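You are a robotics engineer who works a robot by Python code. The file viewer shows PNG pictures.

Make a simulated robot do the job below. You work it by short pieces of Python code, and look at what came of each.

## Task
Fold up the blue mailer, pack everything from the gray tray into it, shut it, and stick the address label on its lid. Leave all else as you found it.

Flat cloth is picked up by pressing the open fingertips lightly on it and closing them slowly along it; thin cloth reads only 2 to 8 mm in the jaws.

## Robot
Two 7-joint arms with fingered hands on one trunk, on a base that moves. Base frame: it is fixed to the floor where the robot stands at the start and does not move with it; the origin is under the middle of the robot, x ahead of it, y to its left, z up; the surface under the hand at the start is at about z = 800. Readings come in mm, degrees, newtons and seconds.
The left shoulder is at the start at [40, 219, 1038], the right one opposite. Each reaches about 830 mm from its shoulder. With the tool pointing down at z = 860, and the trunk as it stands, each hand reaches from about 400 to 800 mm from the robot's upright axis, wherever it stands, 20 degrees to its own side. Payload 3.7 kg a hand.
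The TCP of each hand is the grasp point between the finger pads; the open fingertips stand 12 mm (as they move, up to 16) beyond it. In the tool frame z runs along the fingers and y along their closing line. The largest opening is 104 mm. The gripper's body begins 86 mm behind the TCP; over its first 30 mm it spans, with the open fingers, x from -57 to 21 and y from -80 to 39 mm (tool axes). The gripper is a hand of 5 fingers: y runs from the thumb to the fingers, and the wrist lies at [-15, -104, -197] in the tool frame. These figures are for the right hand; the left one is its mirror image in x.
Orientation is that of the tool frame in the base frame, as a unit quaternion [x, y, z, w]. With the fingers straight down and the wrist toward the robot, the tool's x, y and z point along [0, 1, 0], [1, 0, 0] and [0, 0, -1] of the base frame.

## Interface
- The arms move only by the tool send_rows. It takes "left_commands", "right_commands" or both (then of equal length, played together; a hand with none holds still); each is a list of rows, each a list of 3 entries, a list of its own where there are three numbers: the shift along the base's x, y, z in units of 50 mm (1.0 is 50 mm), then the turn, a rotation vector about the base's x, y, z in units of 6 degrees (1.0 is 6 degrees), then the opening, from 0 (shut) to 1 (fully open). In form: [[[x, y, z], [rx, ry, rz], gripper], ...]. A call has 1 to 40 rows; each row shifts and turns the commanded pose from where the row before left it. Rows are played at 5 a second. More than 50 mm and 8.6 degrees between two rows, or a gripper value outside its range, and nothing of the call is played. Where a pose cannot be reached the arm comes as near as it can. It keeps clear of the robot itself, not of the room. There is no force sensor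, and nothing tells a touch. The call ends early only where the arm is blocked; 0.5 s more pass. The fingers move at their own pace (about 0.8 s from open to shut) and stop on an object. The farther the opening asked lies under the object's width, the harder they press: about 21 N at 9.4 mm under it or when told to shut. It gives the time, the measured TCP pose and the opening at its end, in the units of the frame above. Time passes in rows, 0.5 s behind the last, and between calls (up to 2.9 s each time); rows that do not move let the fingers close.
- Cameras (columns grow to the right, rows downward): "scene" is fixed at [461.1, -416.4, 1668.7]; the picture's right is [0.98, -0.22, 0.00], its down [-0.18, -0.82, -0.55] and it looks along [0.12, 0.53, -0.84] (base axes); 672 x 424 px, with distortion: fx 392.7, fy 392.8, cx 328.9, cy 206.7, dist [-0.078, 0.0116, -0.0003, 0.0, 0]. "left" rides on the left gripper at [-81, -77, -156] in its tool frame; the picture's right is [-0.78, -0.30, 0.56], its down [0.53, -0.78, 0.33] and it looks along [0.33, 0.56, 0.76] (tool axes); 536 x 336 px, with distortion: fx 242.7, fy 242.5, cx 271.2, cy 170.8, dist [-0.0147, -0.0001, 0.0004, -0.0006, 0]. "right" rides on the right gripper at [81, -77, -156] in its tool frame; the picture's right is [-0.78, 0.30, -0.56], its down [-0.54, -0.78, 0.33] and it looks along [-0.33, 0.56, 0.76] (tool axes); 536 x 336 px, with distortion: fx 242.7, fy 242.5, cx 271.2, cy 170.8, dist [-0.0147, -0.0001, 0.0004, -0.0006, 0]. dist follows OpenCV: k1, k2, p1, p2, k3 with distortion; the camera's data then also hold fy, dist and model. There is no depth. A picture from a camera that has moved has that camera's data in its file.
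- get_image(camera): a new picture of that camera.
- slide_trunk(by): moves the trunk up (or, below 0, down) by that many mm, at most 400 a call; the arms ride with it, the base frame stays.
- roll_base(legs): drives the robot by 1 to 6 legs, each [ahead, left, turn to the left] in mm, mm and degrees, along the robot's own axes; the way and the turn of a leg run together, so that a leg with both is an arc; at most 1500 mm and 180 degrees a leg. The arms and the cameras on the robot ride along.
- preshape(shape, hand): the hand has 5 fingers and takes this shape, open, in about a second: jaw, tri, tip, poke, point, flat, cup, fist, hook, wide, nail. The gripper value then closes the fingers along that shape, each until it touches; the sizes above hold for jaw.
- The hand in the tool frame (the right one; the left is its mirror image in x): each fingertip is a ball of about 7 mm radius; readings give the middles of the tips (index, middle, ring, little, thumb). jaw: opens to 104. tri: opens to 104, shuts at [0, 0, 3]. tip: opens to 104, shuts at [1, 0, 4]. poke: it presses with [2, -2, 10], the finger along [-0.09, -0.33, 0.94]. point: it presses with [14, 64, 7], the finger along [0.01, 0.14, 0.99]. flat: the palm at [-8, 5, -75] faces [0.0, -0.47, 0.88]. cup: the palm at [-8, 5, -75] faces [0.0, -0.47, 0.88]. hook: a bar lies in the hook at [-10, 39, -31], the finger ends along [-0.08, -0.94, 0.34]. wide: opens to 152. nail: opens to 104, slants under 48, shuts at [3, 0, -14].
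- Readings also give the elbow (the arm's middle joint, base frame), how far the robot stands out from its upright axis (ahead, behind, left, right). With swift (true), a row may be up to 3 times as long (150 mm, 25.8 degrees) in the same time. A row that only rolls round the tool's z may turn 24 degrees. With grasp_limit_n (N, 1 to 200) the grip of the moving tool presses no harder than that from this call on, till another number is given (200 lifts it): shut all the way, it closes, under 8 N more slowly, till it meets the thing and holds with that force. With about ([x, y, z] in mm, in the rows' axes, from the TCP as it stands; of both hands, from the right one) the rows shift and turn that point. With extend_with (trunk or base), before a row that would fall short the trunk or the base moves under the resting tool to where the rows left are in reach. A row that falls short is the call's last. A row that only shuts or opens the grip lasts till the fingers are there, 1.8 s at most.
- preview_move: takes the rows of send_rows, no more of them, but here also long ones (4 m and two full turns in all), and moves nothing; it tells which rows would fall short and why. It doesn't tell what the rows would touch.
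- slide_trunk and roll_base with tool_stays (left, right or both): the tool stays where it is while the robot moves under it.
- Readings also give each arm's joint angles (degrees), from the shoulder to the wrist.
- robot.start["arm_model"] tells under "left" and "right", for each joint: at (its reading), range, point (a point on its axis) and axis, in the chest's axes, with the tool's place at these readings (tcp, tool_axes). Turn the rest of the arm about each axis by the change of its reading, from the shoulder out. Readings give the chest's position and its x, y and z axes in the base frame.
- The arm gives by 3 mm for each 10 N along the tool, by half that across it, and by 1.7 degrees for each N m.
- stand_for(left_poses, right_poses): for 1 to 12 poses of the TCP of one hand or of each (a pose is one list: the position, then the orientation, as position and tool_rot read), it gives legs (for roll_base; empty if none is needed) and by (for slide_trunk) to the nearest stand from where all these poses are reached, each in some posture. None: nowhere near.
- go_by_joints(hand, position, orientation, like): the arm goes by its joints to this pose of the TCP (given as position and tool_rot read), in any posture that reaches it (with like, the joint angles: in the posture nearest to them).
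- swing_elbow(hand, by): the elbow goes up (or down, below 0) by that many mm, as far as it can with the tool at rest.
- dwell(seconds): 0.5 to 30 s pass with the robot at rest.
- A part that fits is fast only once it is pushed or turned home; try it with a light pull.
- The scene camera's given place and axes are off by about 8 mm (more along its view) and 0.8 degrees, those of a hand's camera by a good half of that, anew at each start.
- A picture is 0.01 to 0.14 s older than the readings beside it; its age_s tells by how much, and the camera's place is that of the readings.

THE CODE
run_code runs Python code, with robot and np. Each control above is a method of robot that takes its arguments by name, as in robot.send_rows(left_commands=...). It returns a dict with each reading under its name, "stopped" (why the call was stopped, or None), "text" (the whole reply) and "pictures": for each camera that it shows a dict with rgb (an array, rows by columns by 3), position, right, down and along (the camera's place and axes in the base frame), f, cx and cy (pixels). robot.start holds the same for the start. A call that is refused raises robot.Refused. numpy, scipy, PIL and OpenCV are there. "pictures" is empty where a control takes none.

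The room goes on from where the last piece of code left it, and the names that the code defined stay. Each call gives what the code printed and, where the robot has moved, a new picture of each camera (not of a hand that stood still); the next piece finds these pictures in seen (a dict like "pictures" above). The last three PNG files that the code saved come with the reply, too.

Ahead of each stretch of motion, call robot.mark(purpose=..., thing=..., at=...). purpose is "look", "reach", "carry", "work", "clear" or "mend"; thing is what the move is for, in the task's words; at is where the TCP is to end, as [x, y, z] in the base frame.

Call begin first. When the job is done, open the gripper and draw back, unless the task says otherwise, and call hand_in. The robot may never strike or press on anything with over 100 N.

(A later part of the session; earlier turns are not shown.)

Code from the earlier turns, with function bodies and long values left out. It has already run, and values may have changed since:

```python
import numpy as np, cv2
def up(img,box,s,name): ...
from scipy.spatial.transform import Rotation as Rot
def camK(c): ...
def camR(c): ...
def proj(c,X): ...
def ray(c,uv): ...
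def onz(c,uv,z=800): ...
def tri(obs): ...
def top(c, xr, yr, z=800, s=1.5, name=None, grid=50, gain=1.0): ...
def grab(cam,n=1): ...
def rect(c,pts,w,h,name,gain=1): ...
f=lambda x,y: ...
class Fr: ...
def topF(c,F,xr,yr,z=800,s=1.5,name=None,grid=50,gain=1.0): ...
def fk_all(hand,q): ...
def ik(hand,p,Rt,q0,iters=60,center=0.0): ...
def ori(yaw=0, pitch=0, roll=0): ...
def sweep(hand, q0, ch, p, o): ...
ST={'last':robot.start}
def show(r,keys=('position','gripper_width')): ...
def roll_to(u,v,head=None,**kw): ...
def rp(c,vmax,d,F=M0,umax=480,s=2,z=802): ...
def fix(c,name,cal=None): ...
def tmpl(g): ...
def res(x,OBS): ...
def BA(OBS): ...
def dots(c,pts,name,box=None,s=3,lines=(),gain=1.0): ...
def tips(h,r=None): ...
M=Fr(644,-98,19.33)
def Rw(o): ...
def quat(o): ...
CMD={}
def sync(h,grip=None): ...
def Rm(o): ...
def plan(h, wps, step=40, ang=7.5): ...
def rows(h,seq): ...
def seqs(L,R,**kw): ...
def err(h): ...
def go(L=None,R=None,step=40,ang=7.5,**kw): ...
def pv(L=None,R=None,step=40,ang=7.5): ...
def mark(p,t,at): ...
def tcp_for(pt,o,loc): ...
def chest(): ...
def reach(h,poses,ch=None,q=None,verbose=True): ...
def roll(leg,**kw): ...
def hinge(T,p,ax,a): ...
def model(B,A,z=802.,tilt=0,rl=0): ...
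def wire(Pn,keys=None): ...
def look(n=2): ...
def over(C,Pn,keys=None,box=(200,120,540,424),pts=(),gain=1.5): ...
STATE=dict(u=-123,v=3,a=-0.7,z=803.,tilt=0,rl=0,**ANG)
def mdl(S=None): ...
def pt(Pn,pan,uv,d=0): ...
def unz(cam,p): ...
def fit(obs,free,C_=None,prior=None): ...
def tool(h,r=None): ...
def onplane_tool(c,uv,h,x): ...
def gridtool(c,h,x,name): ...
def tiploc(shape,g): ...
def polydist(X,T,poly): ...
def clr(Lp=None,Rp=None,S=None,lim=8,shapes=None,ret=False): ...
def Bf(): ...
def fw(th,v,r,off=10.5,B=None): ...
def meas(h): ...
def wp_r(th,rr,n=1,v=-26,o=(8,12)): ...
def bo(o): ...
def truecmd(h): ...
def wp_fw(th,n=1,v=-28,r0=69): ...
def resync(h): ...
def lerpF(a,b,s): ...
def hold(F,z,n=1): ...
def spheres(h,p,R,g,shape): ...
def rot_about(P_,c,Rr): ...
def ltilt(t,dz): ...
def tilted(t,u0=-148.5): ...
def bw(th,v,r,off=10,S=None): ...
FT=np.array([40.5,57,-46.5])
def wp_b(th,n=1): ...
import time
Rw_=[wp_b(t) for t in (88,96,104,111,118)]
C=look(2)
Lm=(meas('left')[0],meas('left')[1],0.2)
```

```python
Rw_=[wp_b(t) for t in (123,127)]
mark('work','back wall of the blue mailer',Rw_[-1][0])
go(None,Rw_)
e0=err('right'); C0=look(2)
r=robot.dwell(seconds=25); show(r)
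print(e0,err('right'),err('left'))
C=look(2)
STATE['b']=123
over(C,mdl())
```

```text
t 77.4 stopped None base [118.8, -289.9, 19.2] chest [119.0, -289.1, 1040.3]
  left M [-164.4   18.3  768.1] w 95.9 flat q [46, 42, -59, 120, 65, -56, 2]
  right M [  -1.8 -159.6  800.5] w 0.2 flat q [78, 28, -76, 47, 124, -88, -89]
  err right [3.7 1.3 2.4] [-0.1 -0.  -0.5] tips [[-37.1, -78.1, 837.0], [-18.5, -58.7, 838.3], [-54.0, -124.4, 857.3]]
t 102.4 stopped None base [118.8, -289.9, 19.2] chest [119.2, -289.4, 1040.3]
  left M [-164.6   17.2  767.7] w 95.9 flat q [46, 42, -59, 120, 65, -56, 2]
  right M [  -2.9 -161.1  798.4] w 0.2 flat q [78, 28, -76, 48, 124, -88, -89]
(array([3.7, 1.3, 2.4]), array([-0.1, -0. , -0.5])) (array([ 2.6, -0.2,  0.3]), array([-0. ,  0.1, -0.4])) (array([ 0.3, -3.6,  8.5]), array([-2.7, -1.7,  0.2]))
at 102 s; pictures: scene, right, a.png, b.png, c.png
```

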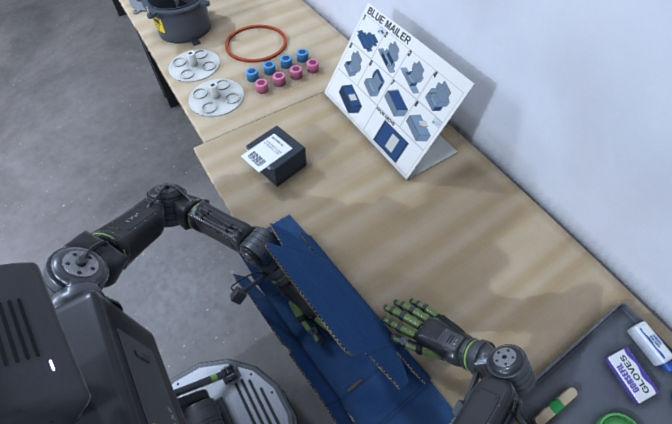

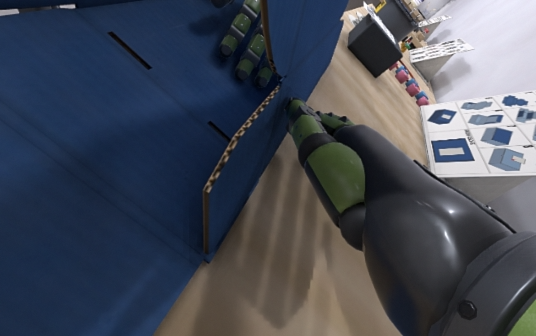

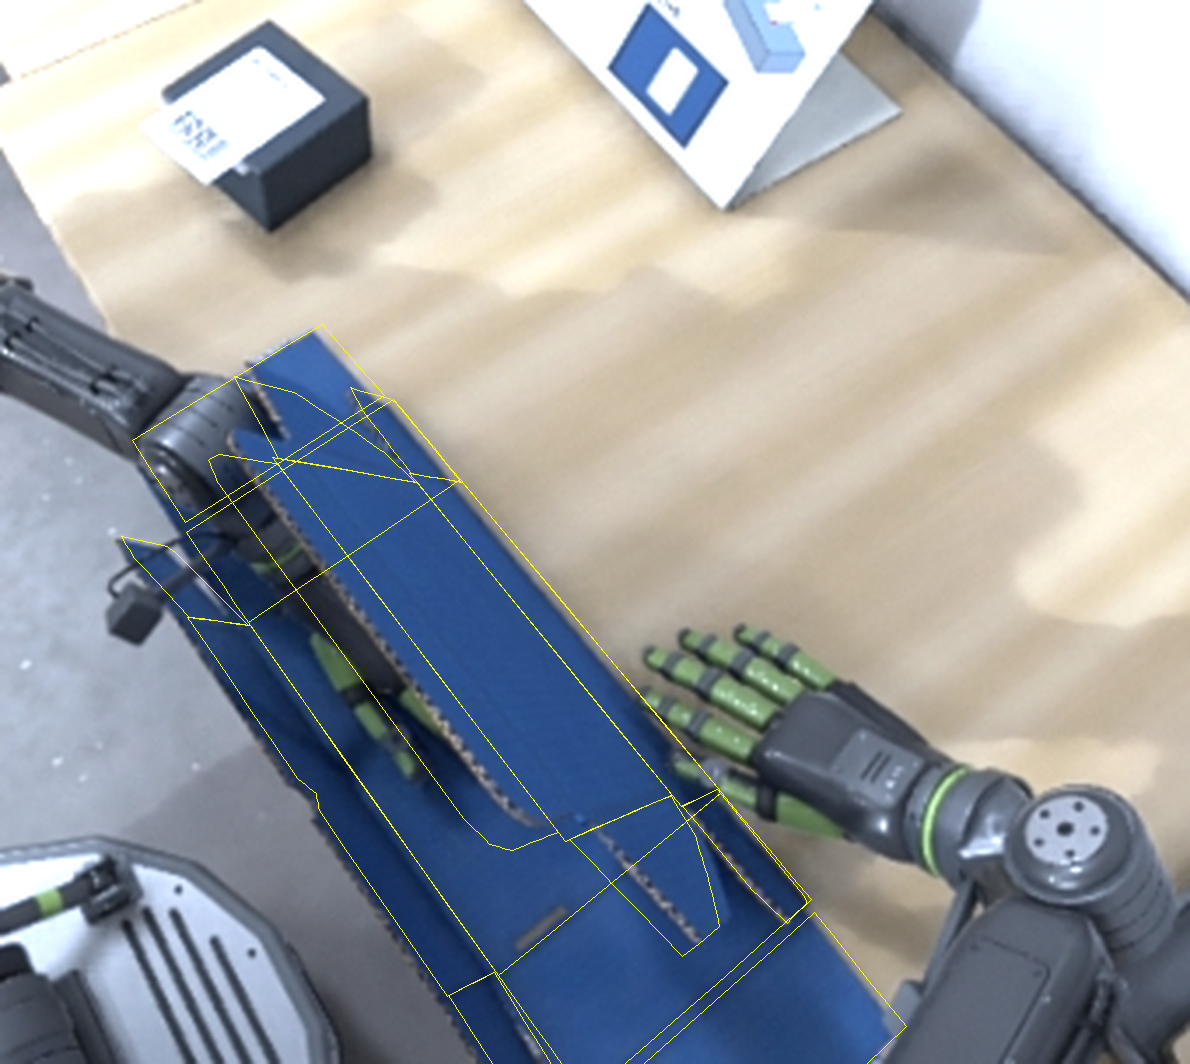

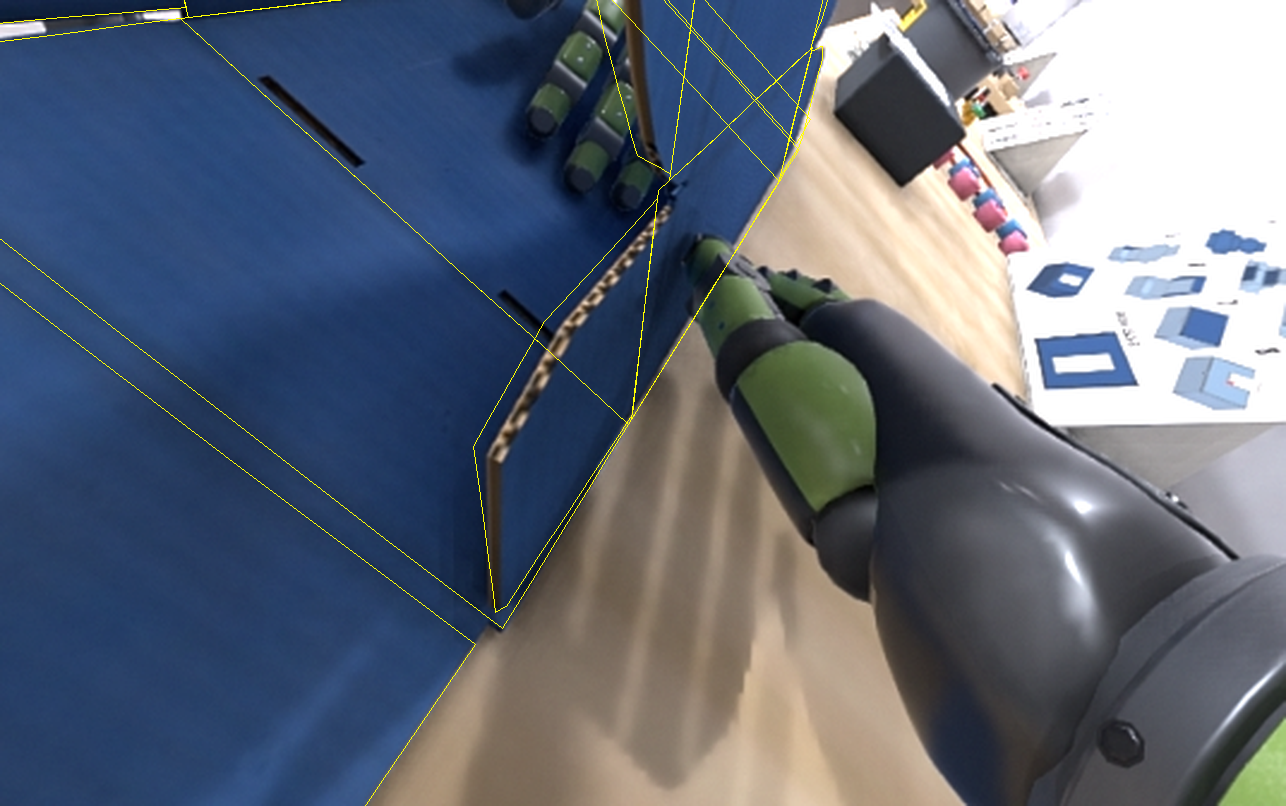

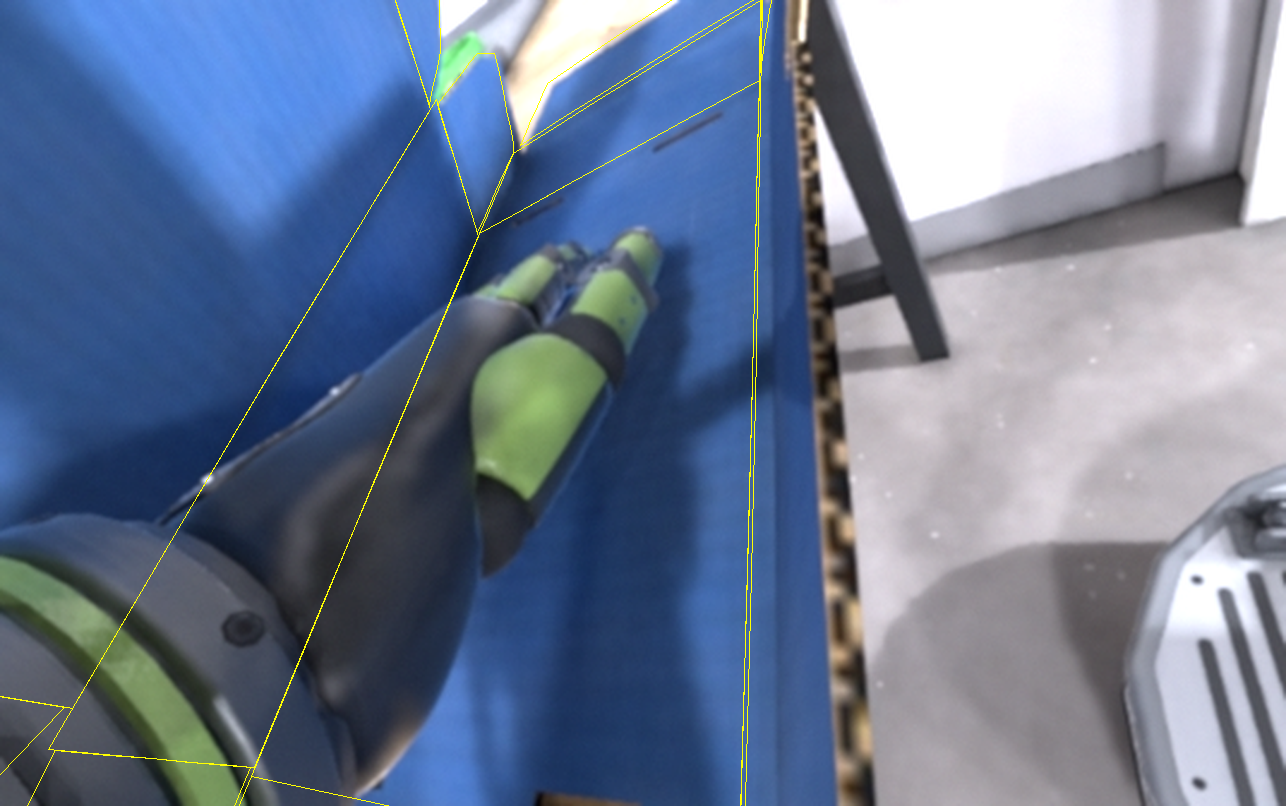

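```python
def Bw(p,S=None):
    S=S or STATE; return Fr(S['u'],S['v'],S['a']).w(np.array(p,float)+[0,0,802.5])
def Bl(p,S=None):
    S=S or STATE; return Fr(S['u'],S['v'],S['a']).l(np.array(p,float))-[0,0,802.5]
def sim(h,wps,S,key,panels=None,shape=None,other=None,lim=6,start=None,every=1,dmax=45):
    # kinematic push of one crease by the hand; prints angle, contact and the other clearances
    shape=shape or ST['last'][h+'_shape']; S=dict(S); panels=panels or [key]
    keep=CMD[h]
    if start is not None: CMD[h]=[np.array(start[0],float),Rm(start[1]),start[2]]
    P=plan(h,wps); prev=CMD[h]; CMD[h]=keep
    for i,(p,R,g) in enumerate(P):
        con=''
        rv=Rot.from_matrix(R@prev[1].T).as_rotvec()
        for s in np.linspace(0,1,7)[1:]:
            A,n=spheres(h,prev[0]+(p-prev[0])*s,Rot.from_rotvec(rv*s).as_matrix()@prev[1],prev[2]+(g-prev[2])*s,shape)
            a0=S[key]
            while True:
                Pn=mdl(S); D=np.array([polydist(A[:,:3],Pn['T'+k],Pn[k])-A[:,3] for k in panels])
                if D.min()>=0 or S[key]-a0>dmax: break
                S[key]+=1
        k,j=np.unravel_index(D.argmin(),D.shape); q=(np.linalg.inv(Pn['T'+panels[k]])@[*A[j,:3],1])[:3]
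        prev=(p,R,g)
        if i%every and i!=len(P)-1: continue
        o=clr(*((prev,other) if h=='left' else (other,prev)),S,lim,{h:shape},True)
        o=[x for x in o if (x.startswith('LR') and int(x.split()[1])<40) or (x.startswith(h[0]+':') and x.split()[0][2:] not in panels)]
        print(i,key,round(S[key]),f'{panels[k]} {n[j]} d{D.min():.0f}',q.round().astype(int).tolist(),'|',' | '.join(o))
    return S
FI=np.array([12,96.8,-24.8]); FMr=np.array([-11.1,106.6,-19.8])
def earpt(S,key,e,d,r,off=9):
    sg=1 if key[2]=='L' else -1; ug=1 if key[1]=='B' else -1
    return pt(mdl(dict(S,**{key:e})),key,(ug*(85.5+r),sg*(129+d)),-off)
S1=dict(STATE,b=48,lid=-3,eBR=0)
a=STATE['a']
def W(p,o,loc,n=None,g=None):
    w=(tcp_for(p,o,loc),o,g); return w if n is None else w+(n,)
back=[wp_b(t) for t in (112,96,80,65)]
back+=[W(bw(52,-140,55,14),(a+85,20),FT,2),W(earpt(S1,'eBR',0,58,42,20),(a+85,16),FI)]
for w in back: print(np.round(w[0]),np.round(w[1]))
sweep=[W(earpt(S1,'eBR',e,d,r),(a+y,p),FI,1) for e,d,r,y,p in ((15,60,40,83,15),(35,60,38,79,12),(55,60,36,74,8),(75,62,34,68,4),(95,62,32,62,0),(112,62,32,56,-4),(126,62,32,50,-8))]
Lm=(meas('left')[0],meas('left')[1],0.2)
sim('right',back[4:]+sweep,S1,'eBR',other=Lm,start=(back[3][0],back[3][1],0.2))
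```

```text
[   6. -159.  801.] [104.  13.]
[  19. -157.  801.] [100.  17.]
[  33. -156.  797.] [97. 19.]
[  45. -155.  790.] [94. 20.]
[  56. -189.  775.] [90. 20.]
[  31. -282.  770.] [90. 16.]
0 eBR 276 eBR thumb d-7 [144, -128, -3] | r:b thumb-7 | r:lid indexP3,index4 | r:dR indexP-0,index4,palm1
1 eBR 460 eBR thumb d5 [141, -119, -12] | 
2 eBR 460 eBR index d21 [152, -101, -9] | 
3 eBR 460 eBR index d29 [137, -99, -24] | 
4 eBR 460 eBR index d51 [127, -99, -54] | 
5 eBR 460 eBR middle d44 [140, -107, -49] | 
6 eBR 460 eBR middle d38 [138, -127, -49] | 
7 eBR 460 eBR middle d31 [136, -145, -42] | 
8 eBR 460 eBR middle d19 [133, -160, -30] | 
9 eBR 460 eBR middle d2 [131, -168, -13] | 
10 eBR 480 eBR middle d0 [130, -168, -11] | 
11 eBR 498 eBR middle d0 [129, -167, -11] |
at 102 s; pictures: none, as the robot has not moved
```

```python
back=[wp_b(t) for t in (112,96,80,65)]
back+=[W(bw(50,-125,52,16),(a+86,18),FT,1),W(earpt(S1,'eBR',0,58,36,14),(a+84,12),FI,3)]
sweep=[W(earpt(S1,'eBR',e,d,r),(a+y,p),FI,1) for e,d,r,y,p in ((18,62,35,81,9),(38,64,34,77,5),(58,66,33,72,1),(78,68,32,66,-3),(96,68,32,59,-7),(112,68,32,52,-10),(126,68,32,45,-13))]
sim('right',back[5:]+sweep,S1,'eBR',other=Lm,start=(back[4][0],back[4][1],0.2))
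clr(Lm,(back[4][0],back[4][1],0.2),S1)
_=reach('right',[(w[0],w[1]) for w in back+sweep])
```

```text
0 eBR 18 eBR thumb d0 [129, -158, -11] | 
1 eBR 18 eBR thumb d1 [120, -193, -12] | 
2 eBR 18 eBR thumb d12 [110, -228, -12] | 
3 eBR 23 eBR index d1 [130, -211, -12] | 
4 eBR 40 eBR index d1 [120, -193, -11] | 
5 eBR 60 eBR index d1 [119, -195, -11] | 
6 eBR 80 eBR index d1 [118, -197, -11] | 
7 eBR 98 eBR index d1 [118, -197, -11] | 
8 eBR 116 eBR middle d0 [128, -173, -11] | 
9 eBR 134 eBR middle d1 [127, -173, -11] | 
LR 127 ring/thumb | l:table -1 middle | l:base index2,middle-3,ring-3,little3 | r:b thumb1 | r:eBR thenar-3,thumb-1
right [6, -159, 801] (np.float64(103.55985585574537), np.float64(12.971428571428572)) [73, 25, -61, 42, 114, -92, -88] ok 0 0 elb [-235, -344, 965] wr [55, -298, 970]
right [19, -157, 801] (np.float64(100.35985585574537), np.float64(16.62857142857143)) [72, 21, -51, 35, 108, -94, -90] ok 0 0 elb [-231, -327, 957] wr [62, -308, 960]
right [33, -156, 797] (np.float64(97.15985585574536), np.float64(18.727272727272727)) [72, 18, -44, 28, 103, -95, -92] ok 0 0 elb [-225, -311, 958] wr [68, -315, 951]
right [45, -155, 790] (np.float64(94.15985585574536), np.float64(19.81818181818182)) [73, 14, -38, 19, 97, -94, -95] ok 0 0 elb [-219, -294, 966] wr [72, -319, 941]
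right [56, -176, 771] (90.79069821272533, 18) [77, 11, -33, 5, 89, -93, -102] ERR 2 0 elb [-212, -280, 986] wr [70, -335, 927]
right [21, -286, 776] (88.79069821272533, 12) [79, 20, -29, 4, 79, -100, -107] ERR 9 1 elb [-223, -330, 998] wr [46, -434, 944]
right [-3, -294, 796] (85.79069821272533, 9) [81, 21, -25, 4, 73, -102, -104] ERR 30 4 elb [-224, -336, 1010] wr [46, -444, 966]
right [-27, -292, 816] (81.79069821272533, 5) [83, 21, -24, 4, 67, -103, -99] ERR 55 8 elb [-222, -335, 1024] wr [50, -441, 992]
right [-51, -282, 835] (76.79069821272533, 1) [86, 20, -23, 4, 63, -104, -92] ERR 81 11 elb [-219, -328, 1038] wr [56, -427, 1019]
right [-74, -263, 850] (70.79069821272533, -3) [88, 17, -23, 4, 58, -104, -83] ERR 106 14 elb [-215, -312, 1051] wr [66, -398, 1044]
right [-91, -240, 859] (63.79069821272533, -7) [91, 13, -25, 4, 54, -103, -72] ERR 126 17 elb [-210, -289, 1062] wr [76, -354, 1065]
right [-102, -217, 863] (56.79069821272533, -10) [92, 8, -26, 4, 51, -102, -62] ERR 140 19 elb [-206, -264, 1068] wr [84, -307, 1078]
right [-110, -195, 864] (49.79069821272533, -13) [93, 3, -28, 4, 47, -101, -50] ERR 147 20 elb [-205, -238, 1072] wr [88, -257, 1086]
at 102 s; pictures: none, as the robot has not moved
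```

```python
back=[wp_b(t) for t in (112,96,80,66)]
back+=[W(bw(52,-125,52,14),(a+82,18),FT,1),W(earpt(S1,'eBR',0,60,40,15),(a+68,10),FI,3)]
sweep=[W(earpt(S1,'eBR',e,d,r),(a+y,p),FI,1) for e,d,r,y,p in ((18,62,36,64,6),(38,64,34,61,2),(58,66,33,58,-2),(78,68,32,55,-6),(96,68,32,52,-9),(112,68,32,48,-12),(124,68,32,44,-14))]
sim('right',back[5:]+sweep,S1,'eBR',other=Lm,start=(back[4][0],back[4][1],0.2))
clr(Lm,(back[4][0],back[4][1],0.2),S1)
pv(None,back+sweep)
```

```text
0 eBR 92 eBR index d15 [152, -107, -10] | 
1 eBR 92 eBR index d25 [135, -105, -25] | 
2 eBR 92 eBR index d51 [126, -112, -59] | 
3 eBR 92 eBR index d52 [122, -137, -62] | 
4 eBR 92 eBR index d47 [120, -159, -57] | 
5 eBR 92 eBR index d34 [118, -179, -44] | 
6 eBR 92 eBR index d15 [118, -193, -25] | 
7 eBR 98 eBR index d1 [118, -197, -11] | 
8 eBR 114 eBR middle d0 [128, -173, -11] | 
9 eBR 130 eBR middle d0 [127, -172, -11] | 
LR 125 ring/thumb | l:table -1 middle | l:base index2,middle-3,ring-3,little3 | r:b thumb-3 | r:eBR thenar-10,thumb-7,palm4
15 every row is in reach
right fingertips at the last pose, as now bent (base frame): [[629.0, -226.0, 864.0], [654.0, -224.0, 861.0], [672.0, -239.0, 867.0], [685.0, -264.0, 884.0], [598.0, -243.0, 898.0]]
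at 102 s; pictures: scene
```

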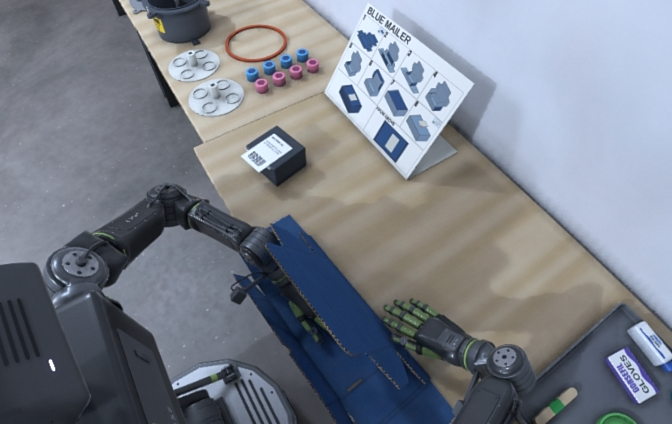

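```python
back=[wp_b(t) for t in (112,96,80,66)]+[W(bw(48,-135,52,16),(a+84,18),FT,2)]
pv(None,back)
mark('work','back wall of the blue mailer',back[-1][0])
go(None,back)
C=look(2)
STATE.update(b=50,lid=-3)
over(C,mdl())
```

```text
6 every row is in reach
right fingertips at the last pose, as now bent (base frame): [[722.0, -180.0, 818.0], [741.0, -162.0, 821.0], [765.0, -164.0, 822.0], [793.0, -181.0, 827.0], [714.0, -226.0, 832.0]]
t 104.2 stopped None base [118.8, -289.9, 19.2] chest [119.0, -289.1, 1040.3]
  left M [-164.7   17.8  768. ] w 95.9 flat q [46, 42, -58, 120, 65, -56, 2]
  right M [  54.9 -185.   770.3] w 0.2 flat q [76, 19, -70, 18, 126, -86, -97]
  err right [-1.5  2.1  1.2] [-0.   0.1 -0.3] tips [[46.4, -101.8, 818.6], [68.5, -90.0, 822.0], [16.9, -144.2, 832.5]]
at 104 s; pictures: scene, right, a.png, b.png, c.png
```

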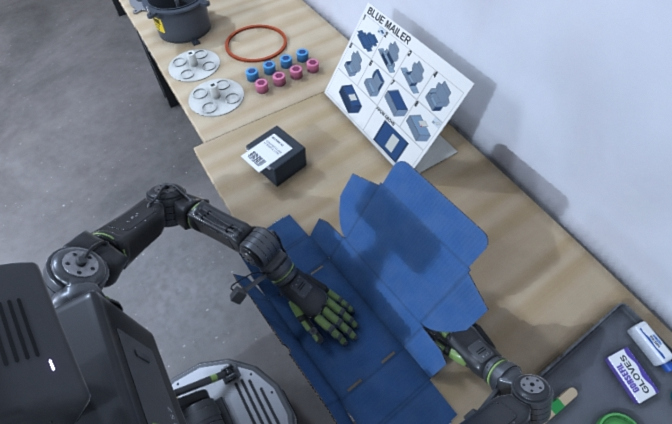

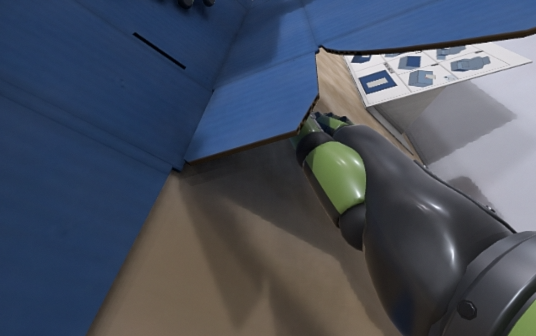

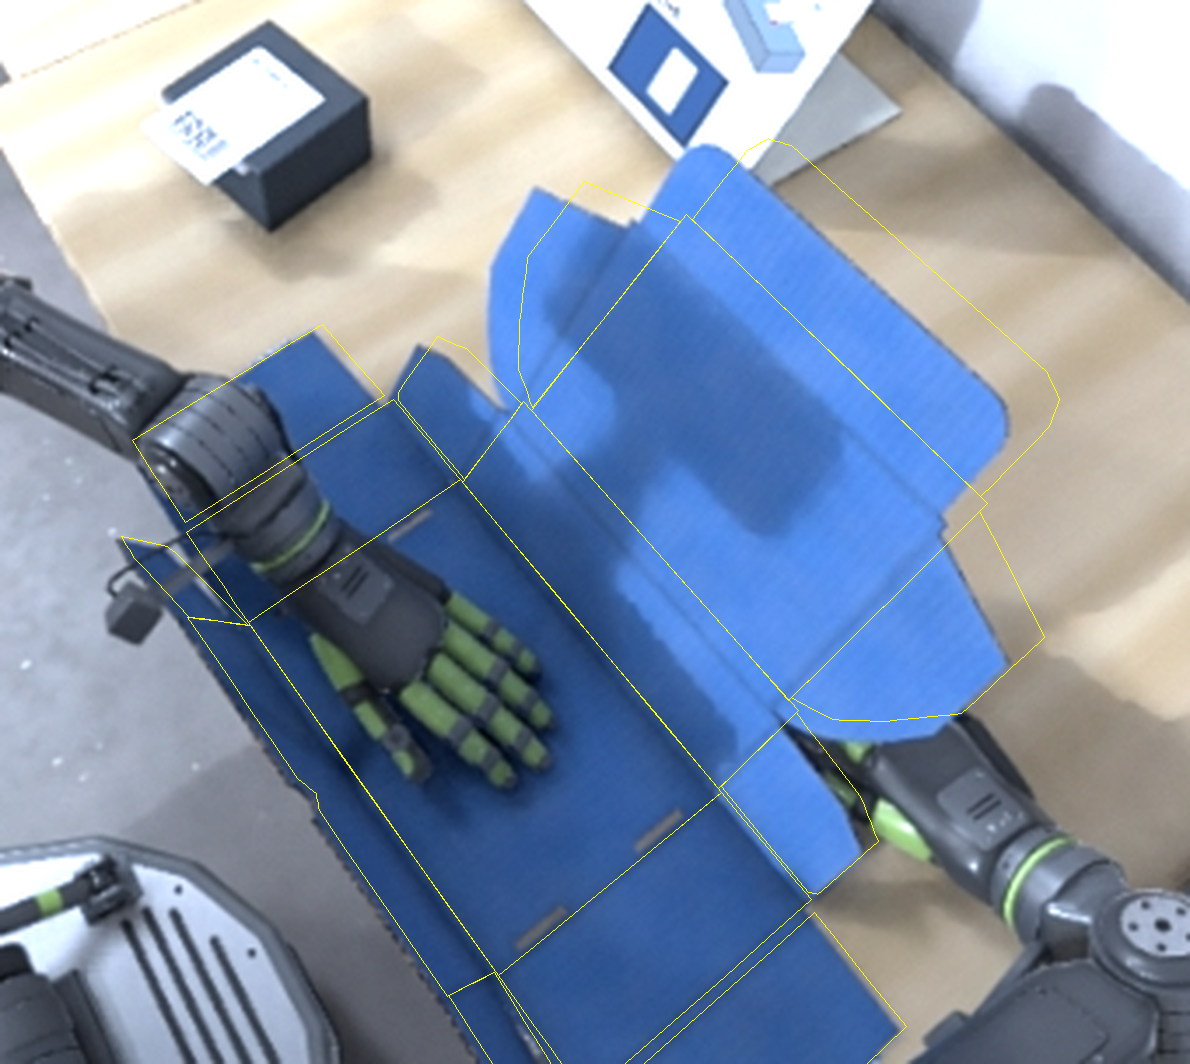

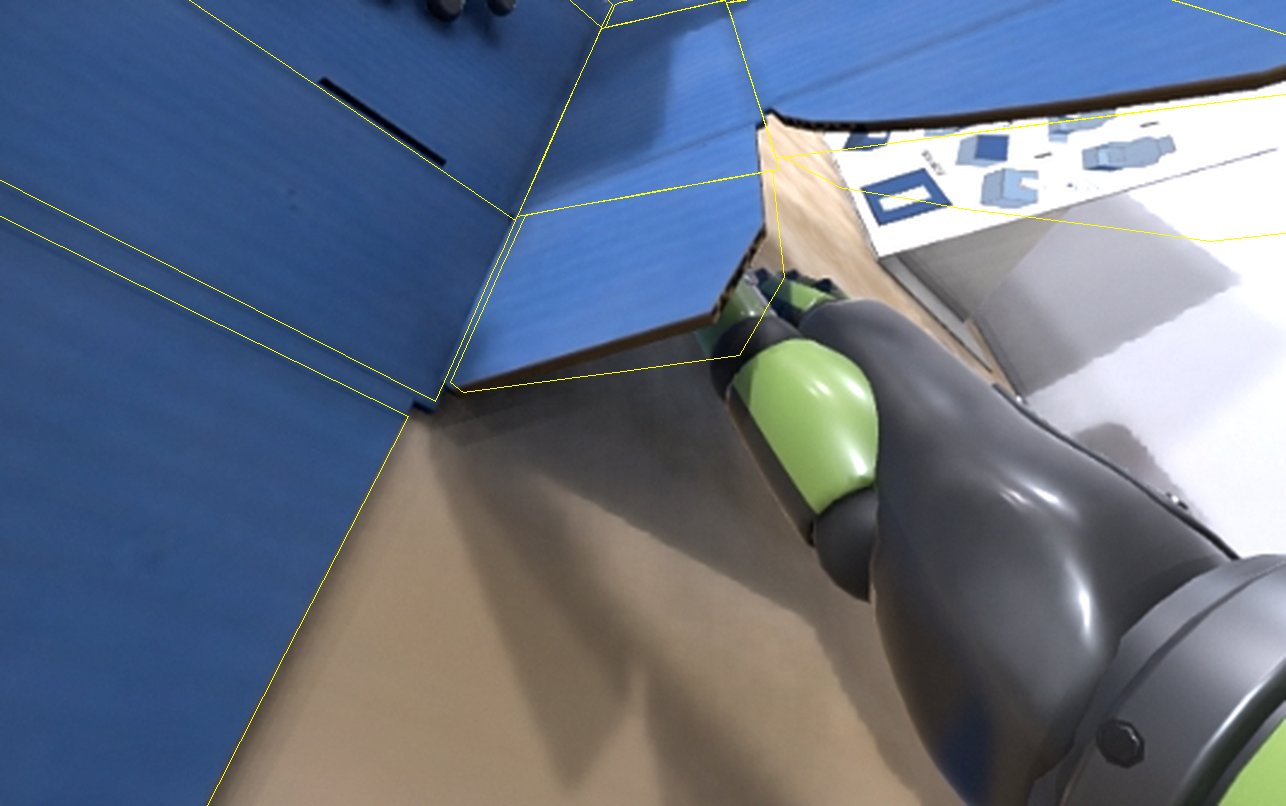

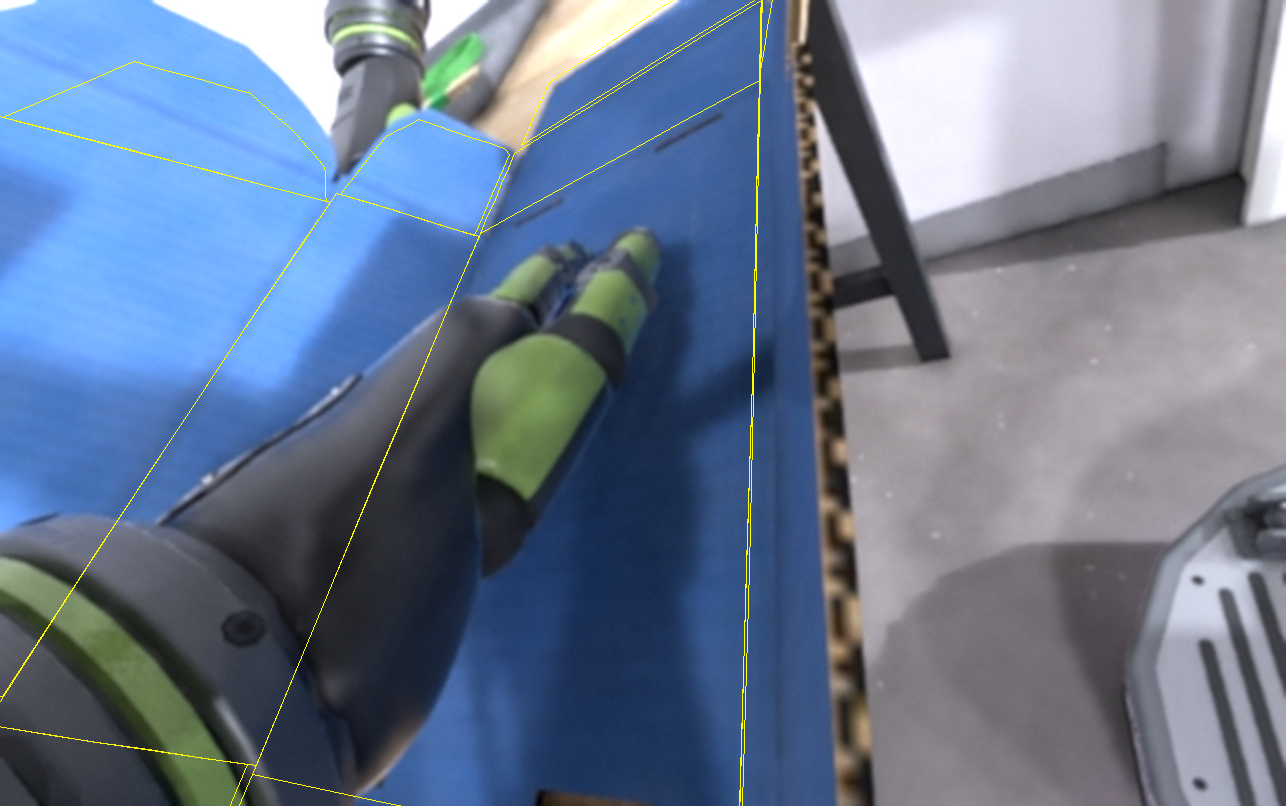

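```python
STATE['b']=60
fit([('right','base',(85.5,-131.5),(515,218)),('right','b',(163,-129),(757,125)),('right','eBR',(146,-210),(712,312)),('right','eBR',(157,-186),(760,228)),
     ('scene','lid',(330,121),(630,222)),('scene','lid',(330,-121),(945,530)),('scene','dR',(300,-189.6),(1006,665)),('scene','dL',(300,189.6),(535,187)),('scene','base',(-85.5,-131.5),(497,982)),('scene','base',(85.5,131.5),(461,486)),('scene','sL',(85.5,210),(388,402)),('scene','iL',(80,292.7),(316,330)),('scene','eBL',(146,210),(418,345))],['u','v','a','b','lid','eBR','dR','dL'])
clr(Lm,(meas('right')[0],meas('right')[1],0.2),lim=20)
```

```text
{'u': -129.5, 'v': -21.6, 'a': 5.0, 'b': 57.1, 'lid': 5.2, 'eBR': 1.0, 'dR': 2.0, 'dL': 0.1} res [6.  2.9 0.8 1.5 0.4 0.2 1.5 0.3 1.  1.9 0.7 0.2 1.7]
LR 132 ring/thumb | l:table -1 middle | l:base index2,middle-3,ring-3,little3,thumb18 | l:f cam18 | r:table 14 middle | r:b thumb14 | r:eBR thenar9,thumb11
at 104 s; pictures: none, as the robot has not moved
```

```python
t0=time.time(); Ca=C
r=robot.dwell(seconds=20); print(time.time()-t0)
C=look(2)
for k in ('scene','right'):
    A=Ca[k]['rgb'].astype(float);B_=C[k]['rgb'].astype(float)
    d=np.clip(128+3*(B_-A),0,255).astype(np.uint8)
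    from PIL import Image
    Image.fromarray(d).resize((d.shape[1]*2,d.shape[0]*2)).save(k[0]+'d.png')
```

```text
26.00146484375
at 124 s; pictures: scene, sd.png, rd.png
```

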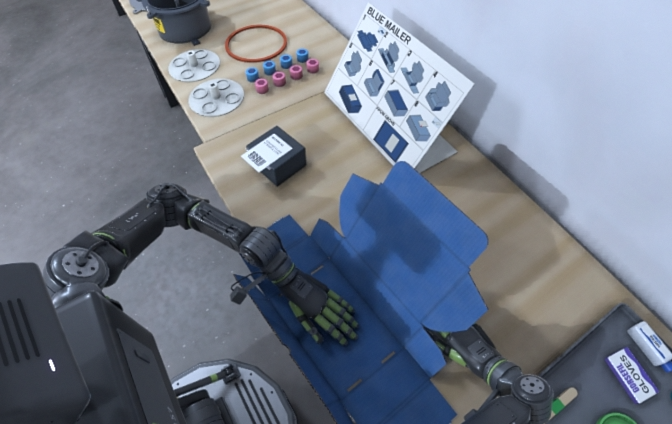

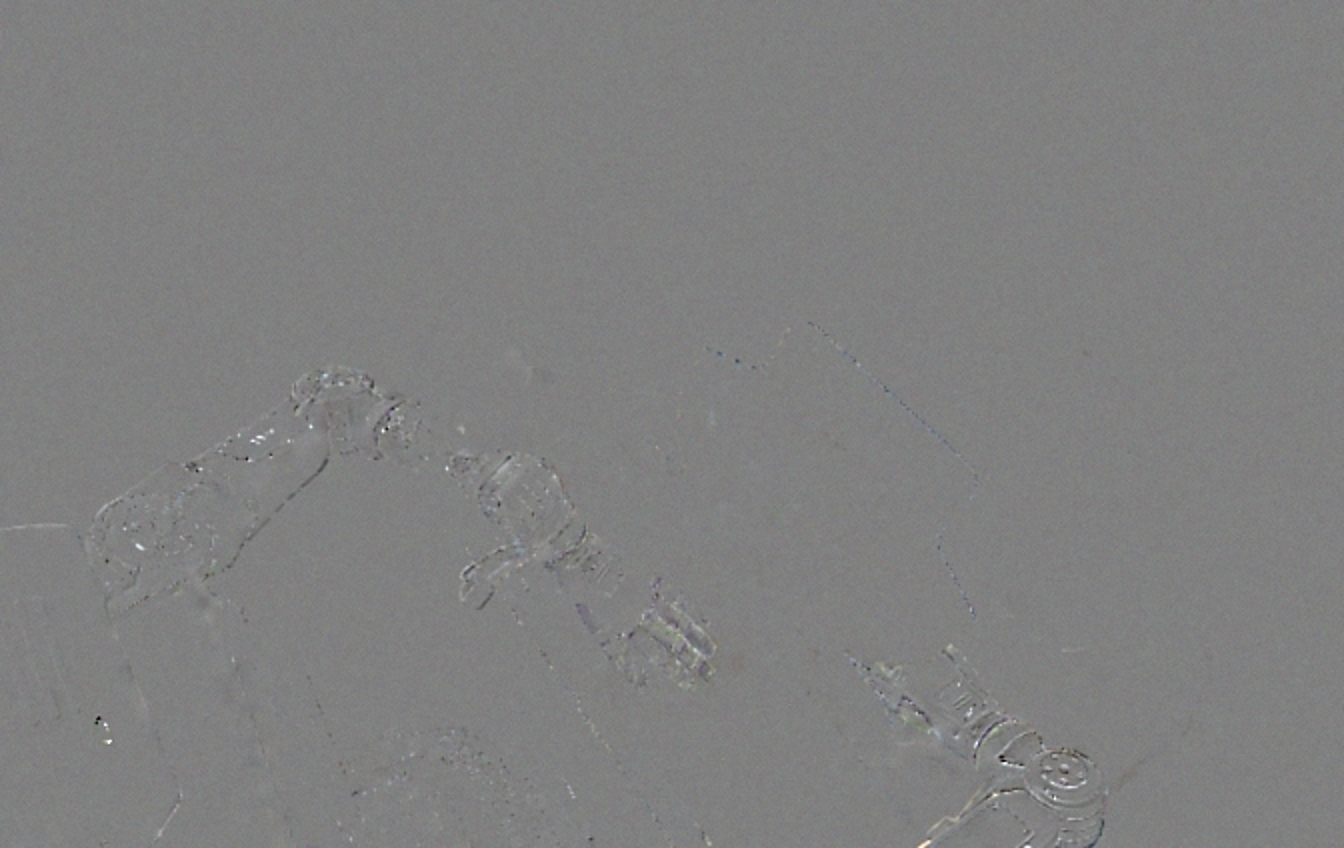

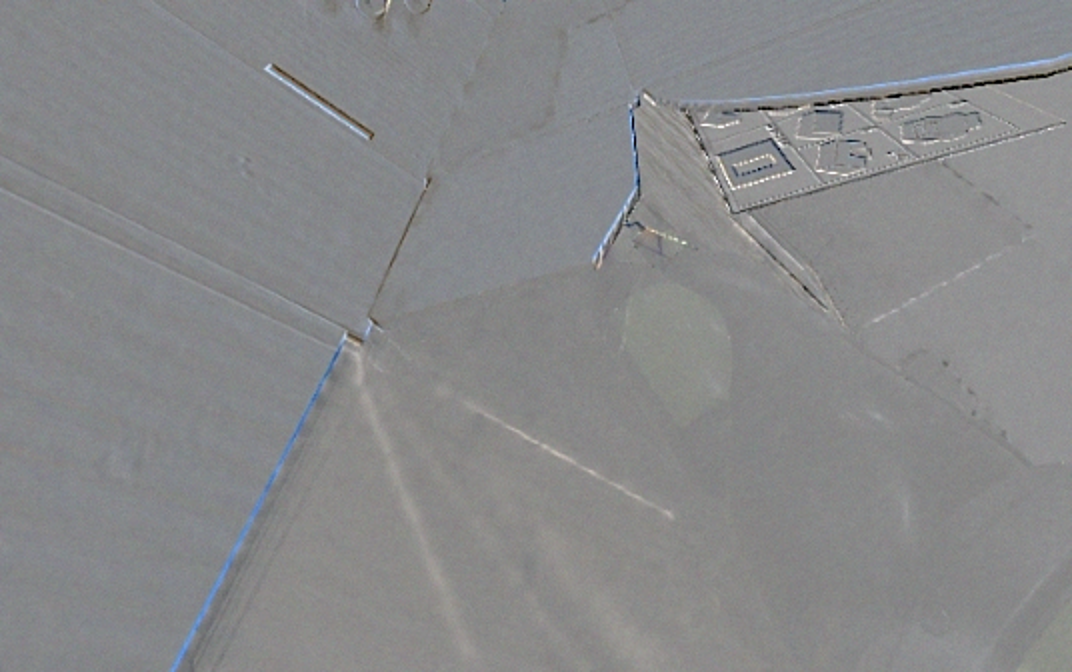

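```python
STATE.update(b=60.5,lid=0)
Rw_=[wp_b(t) for t in (66,80,95,108,119,128)]
mark('work','back wall of the blue mailer',Rw_[-1][0])
go(None,Rw_)
def thumbdef(h='right',loc=FT):
    p,R=meas(h)[:2]; return (Rm(R).T@(M.l(tips(h))[4]-p)-loc).round(2)
log=[]
Cs=[]
for s in (1,4,10,20,30):
    r=robot.dwell(seconds=s); ST['last']=r
    Cs.append(look(1))
    print(s,err('right'),thumbdef(),M.l(tips('right'))[4].round(1))
```

```text
t 125.9 stopped None base [118.9, -289.9, 19.2] chest [119.3, -289.2, 1039.8]
  left M [-164.3   17.7  768.2] w 95.9 flat q [47, 43, -59, 120, 66, -55, 3]
  right M [  -6.7 -158.9  798.2] w 0.2 flat q [79, 29, -78, 49, 126, -86, -89]
  err right [-0.3  2.   0.6] [ 0.2 -0.  -0.4] tips [[-41.9, -76.2, 835.2], [-23.5, -58.3, 836.6], [-55.0, -122.0, 854.8]]
1 (array([-0. ,  2.5,  0.2]), array([-0.1,  0.3, -0.6])) [-0.7 -0.3 -1.8] [ -57.1 -123.3  855.4]
4 (array([-0.7,  1.8,  0.1]), array([-0. , -0. , -0.2])) [-7.5  0.4 -0.5] [ -52.2 -121.8  853.9]
10 (array([ 0.1,  1.3, -0.9]), array([-0.1,  0.1, -0.3])) [-6.3  2.4 -1. ] [ -52.9 -120.6  853.8]
20 (array([-0.1,  1.8,  0.2]), array([ 0.1, -0.1, -0.2])) [-7.7  0.4  0. ] [ -51.4 -121.8  853.6]
30 (array([ 0.1,  1.8, -0.1]), array([ 0.1, -0.1, -0.2])) [-7.5  2.3 -0.6] [ -51.9 -120.1  854.2]
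at 191 s; pictures: scene, right
```

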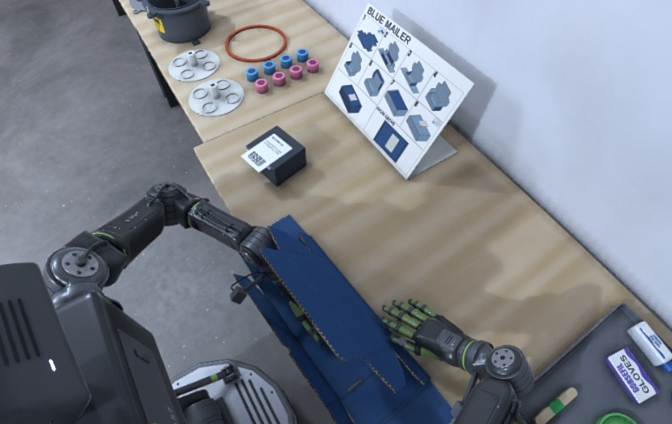

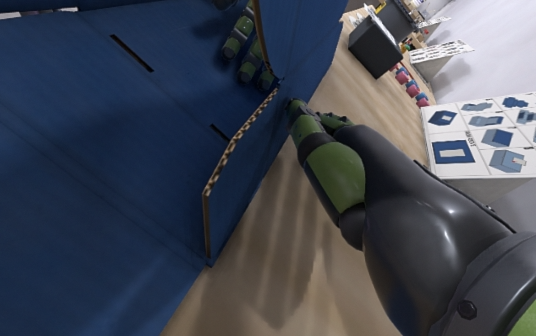

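```python
back=[wp_b(t) for t in (112,96,80,66)]+[W(bw(52,-135,52,16),(a+84,18),FT,2)]
mark('work','back wall of the blue mailer',back[-1][0])
go(None,back)
C=look(2)
over(C,mdl())
```

```text
t 192.9 stopped None base [118.8, -289.9, 19.2] chest [119.4, -289.5, 1039.8]
  left M [-164.8   17.1  768.7] w 95.9 flat q [47, 42, -59, 120, 65, -55, 3]
  right M [  51.2 -187.4  773.3] w 0.2 flat q [76, 23, -72, 25, 128, -84, -94]
  err right [-3.1 -0.2  1. ] [-0.3 -0.1 -0.4] tips [[42.3, -104.1, 821.7], [65.0, -92.2, 824.6], [11.5, -146.0, 835.5]]
at 193 s; pictures: scene, right, a.png, b.png, c.png
```

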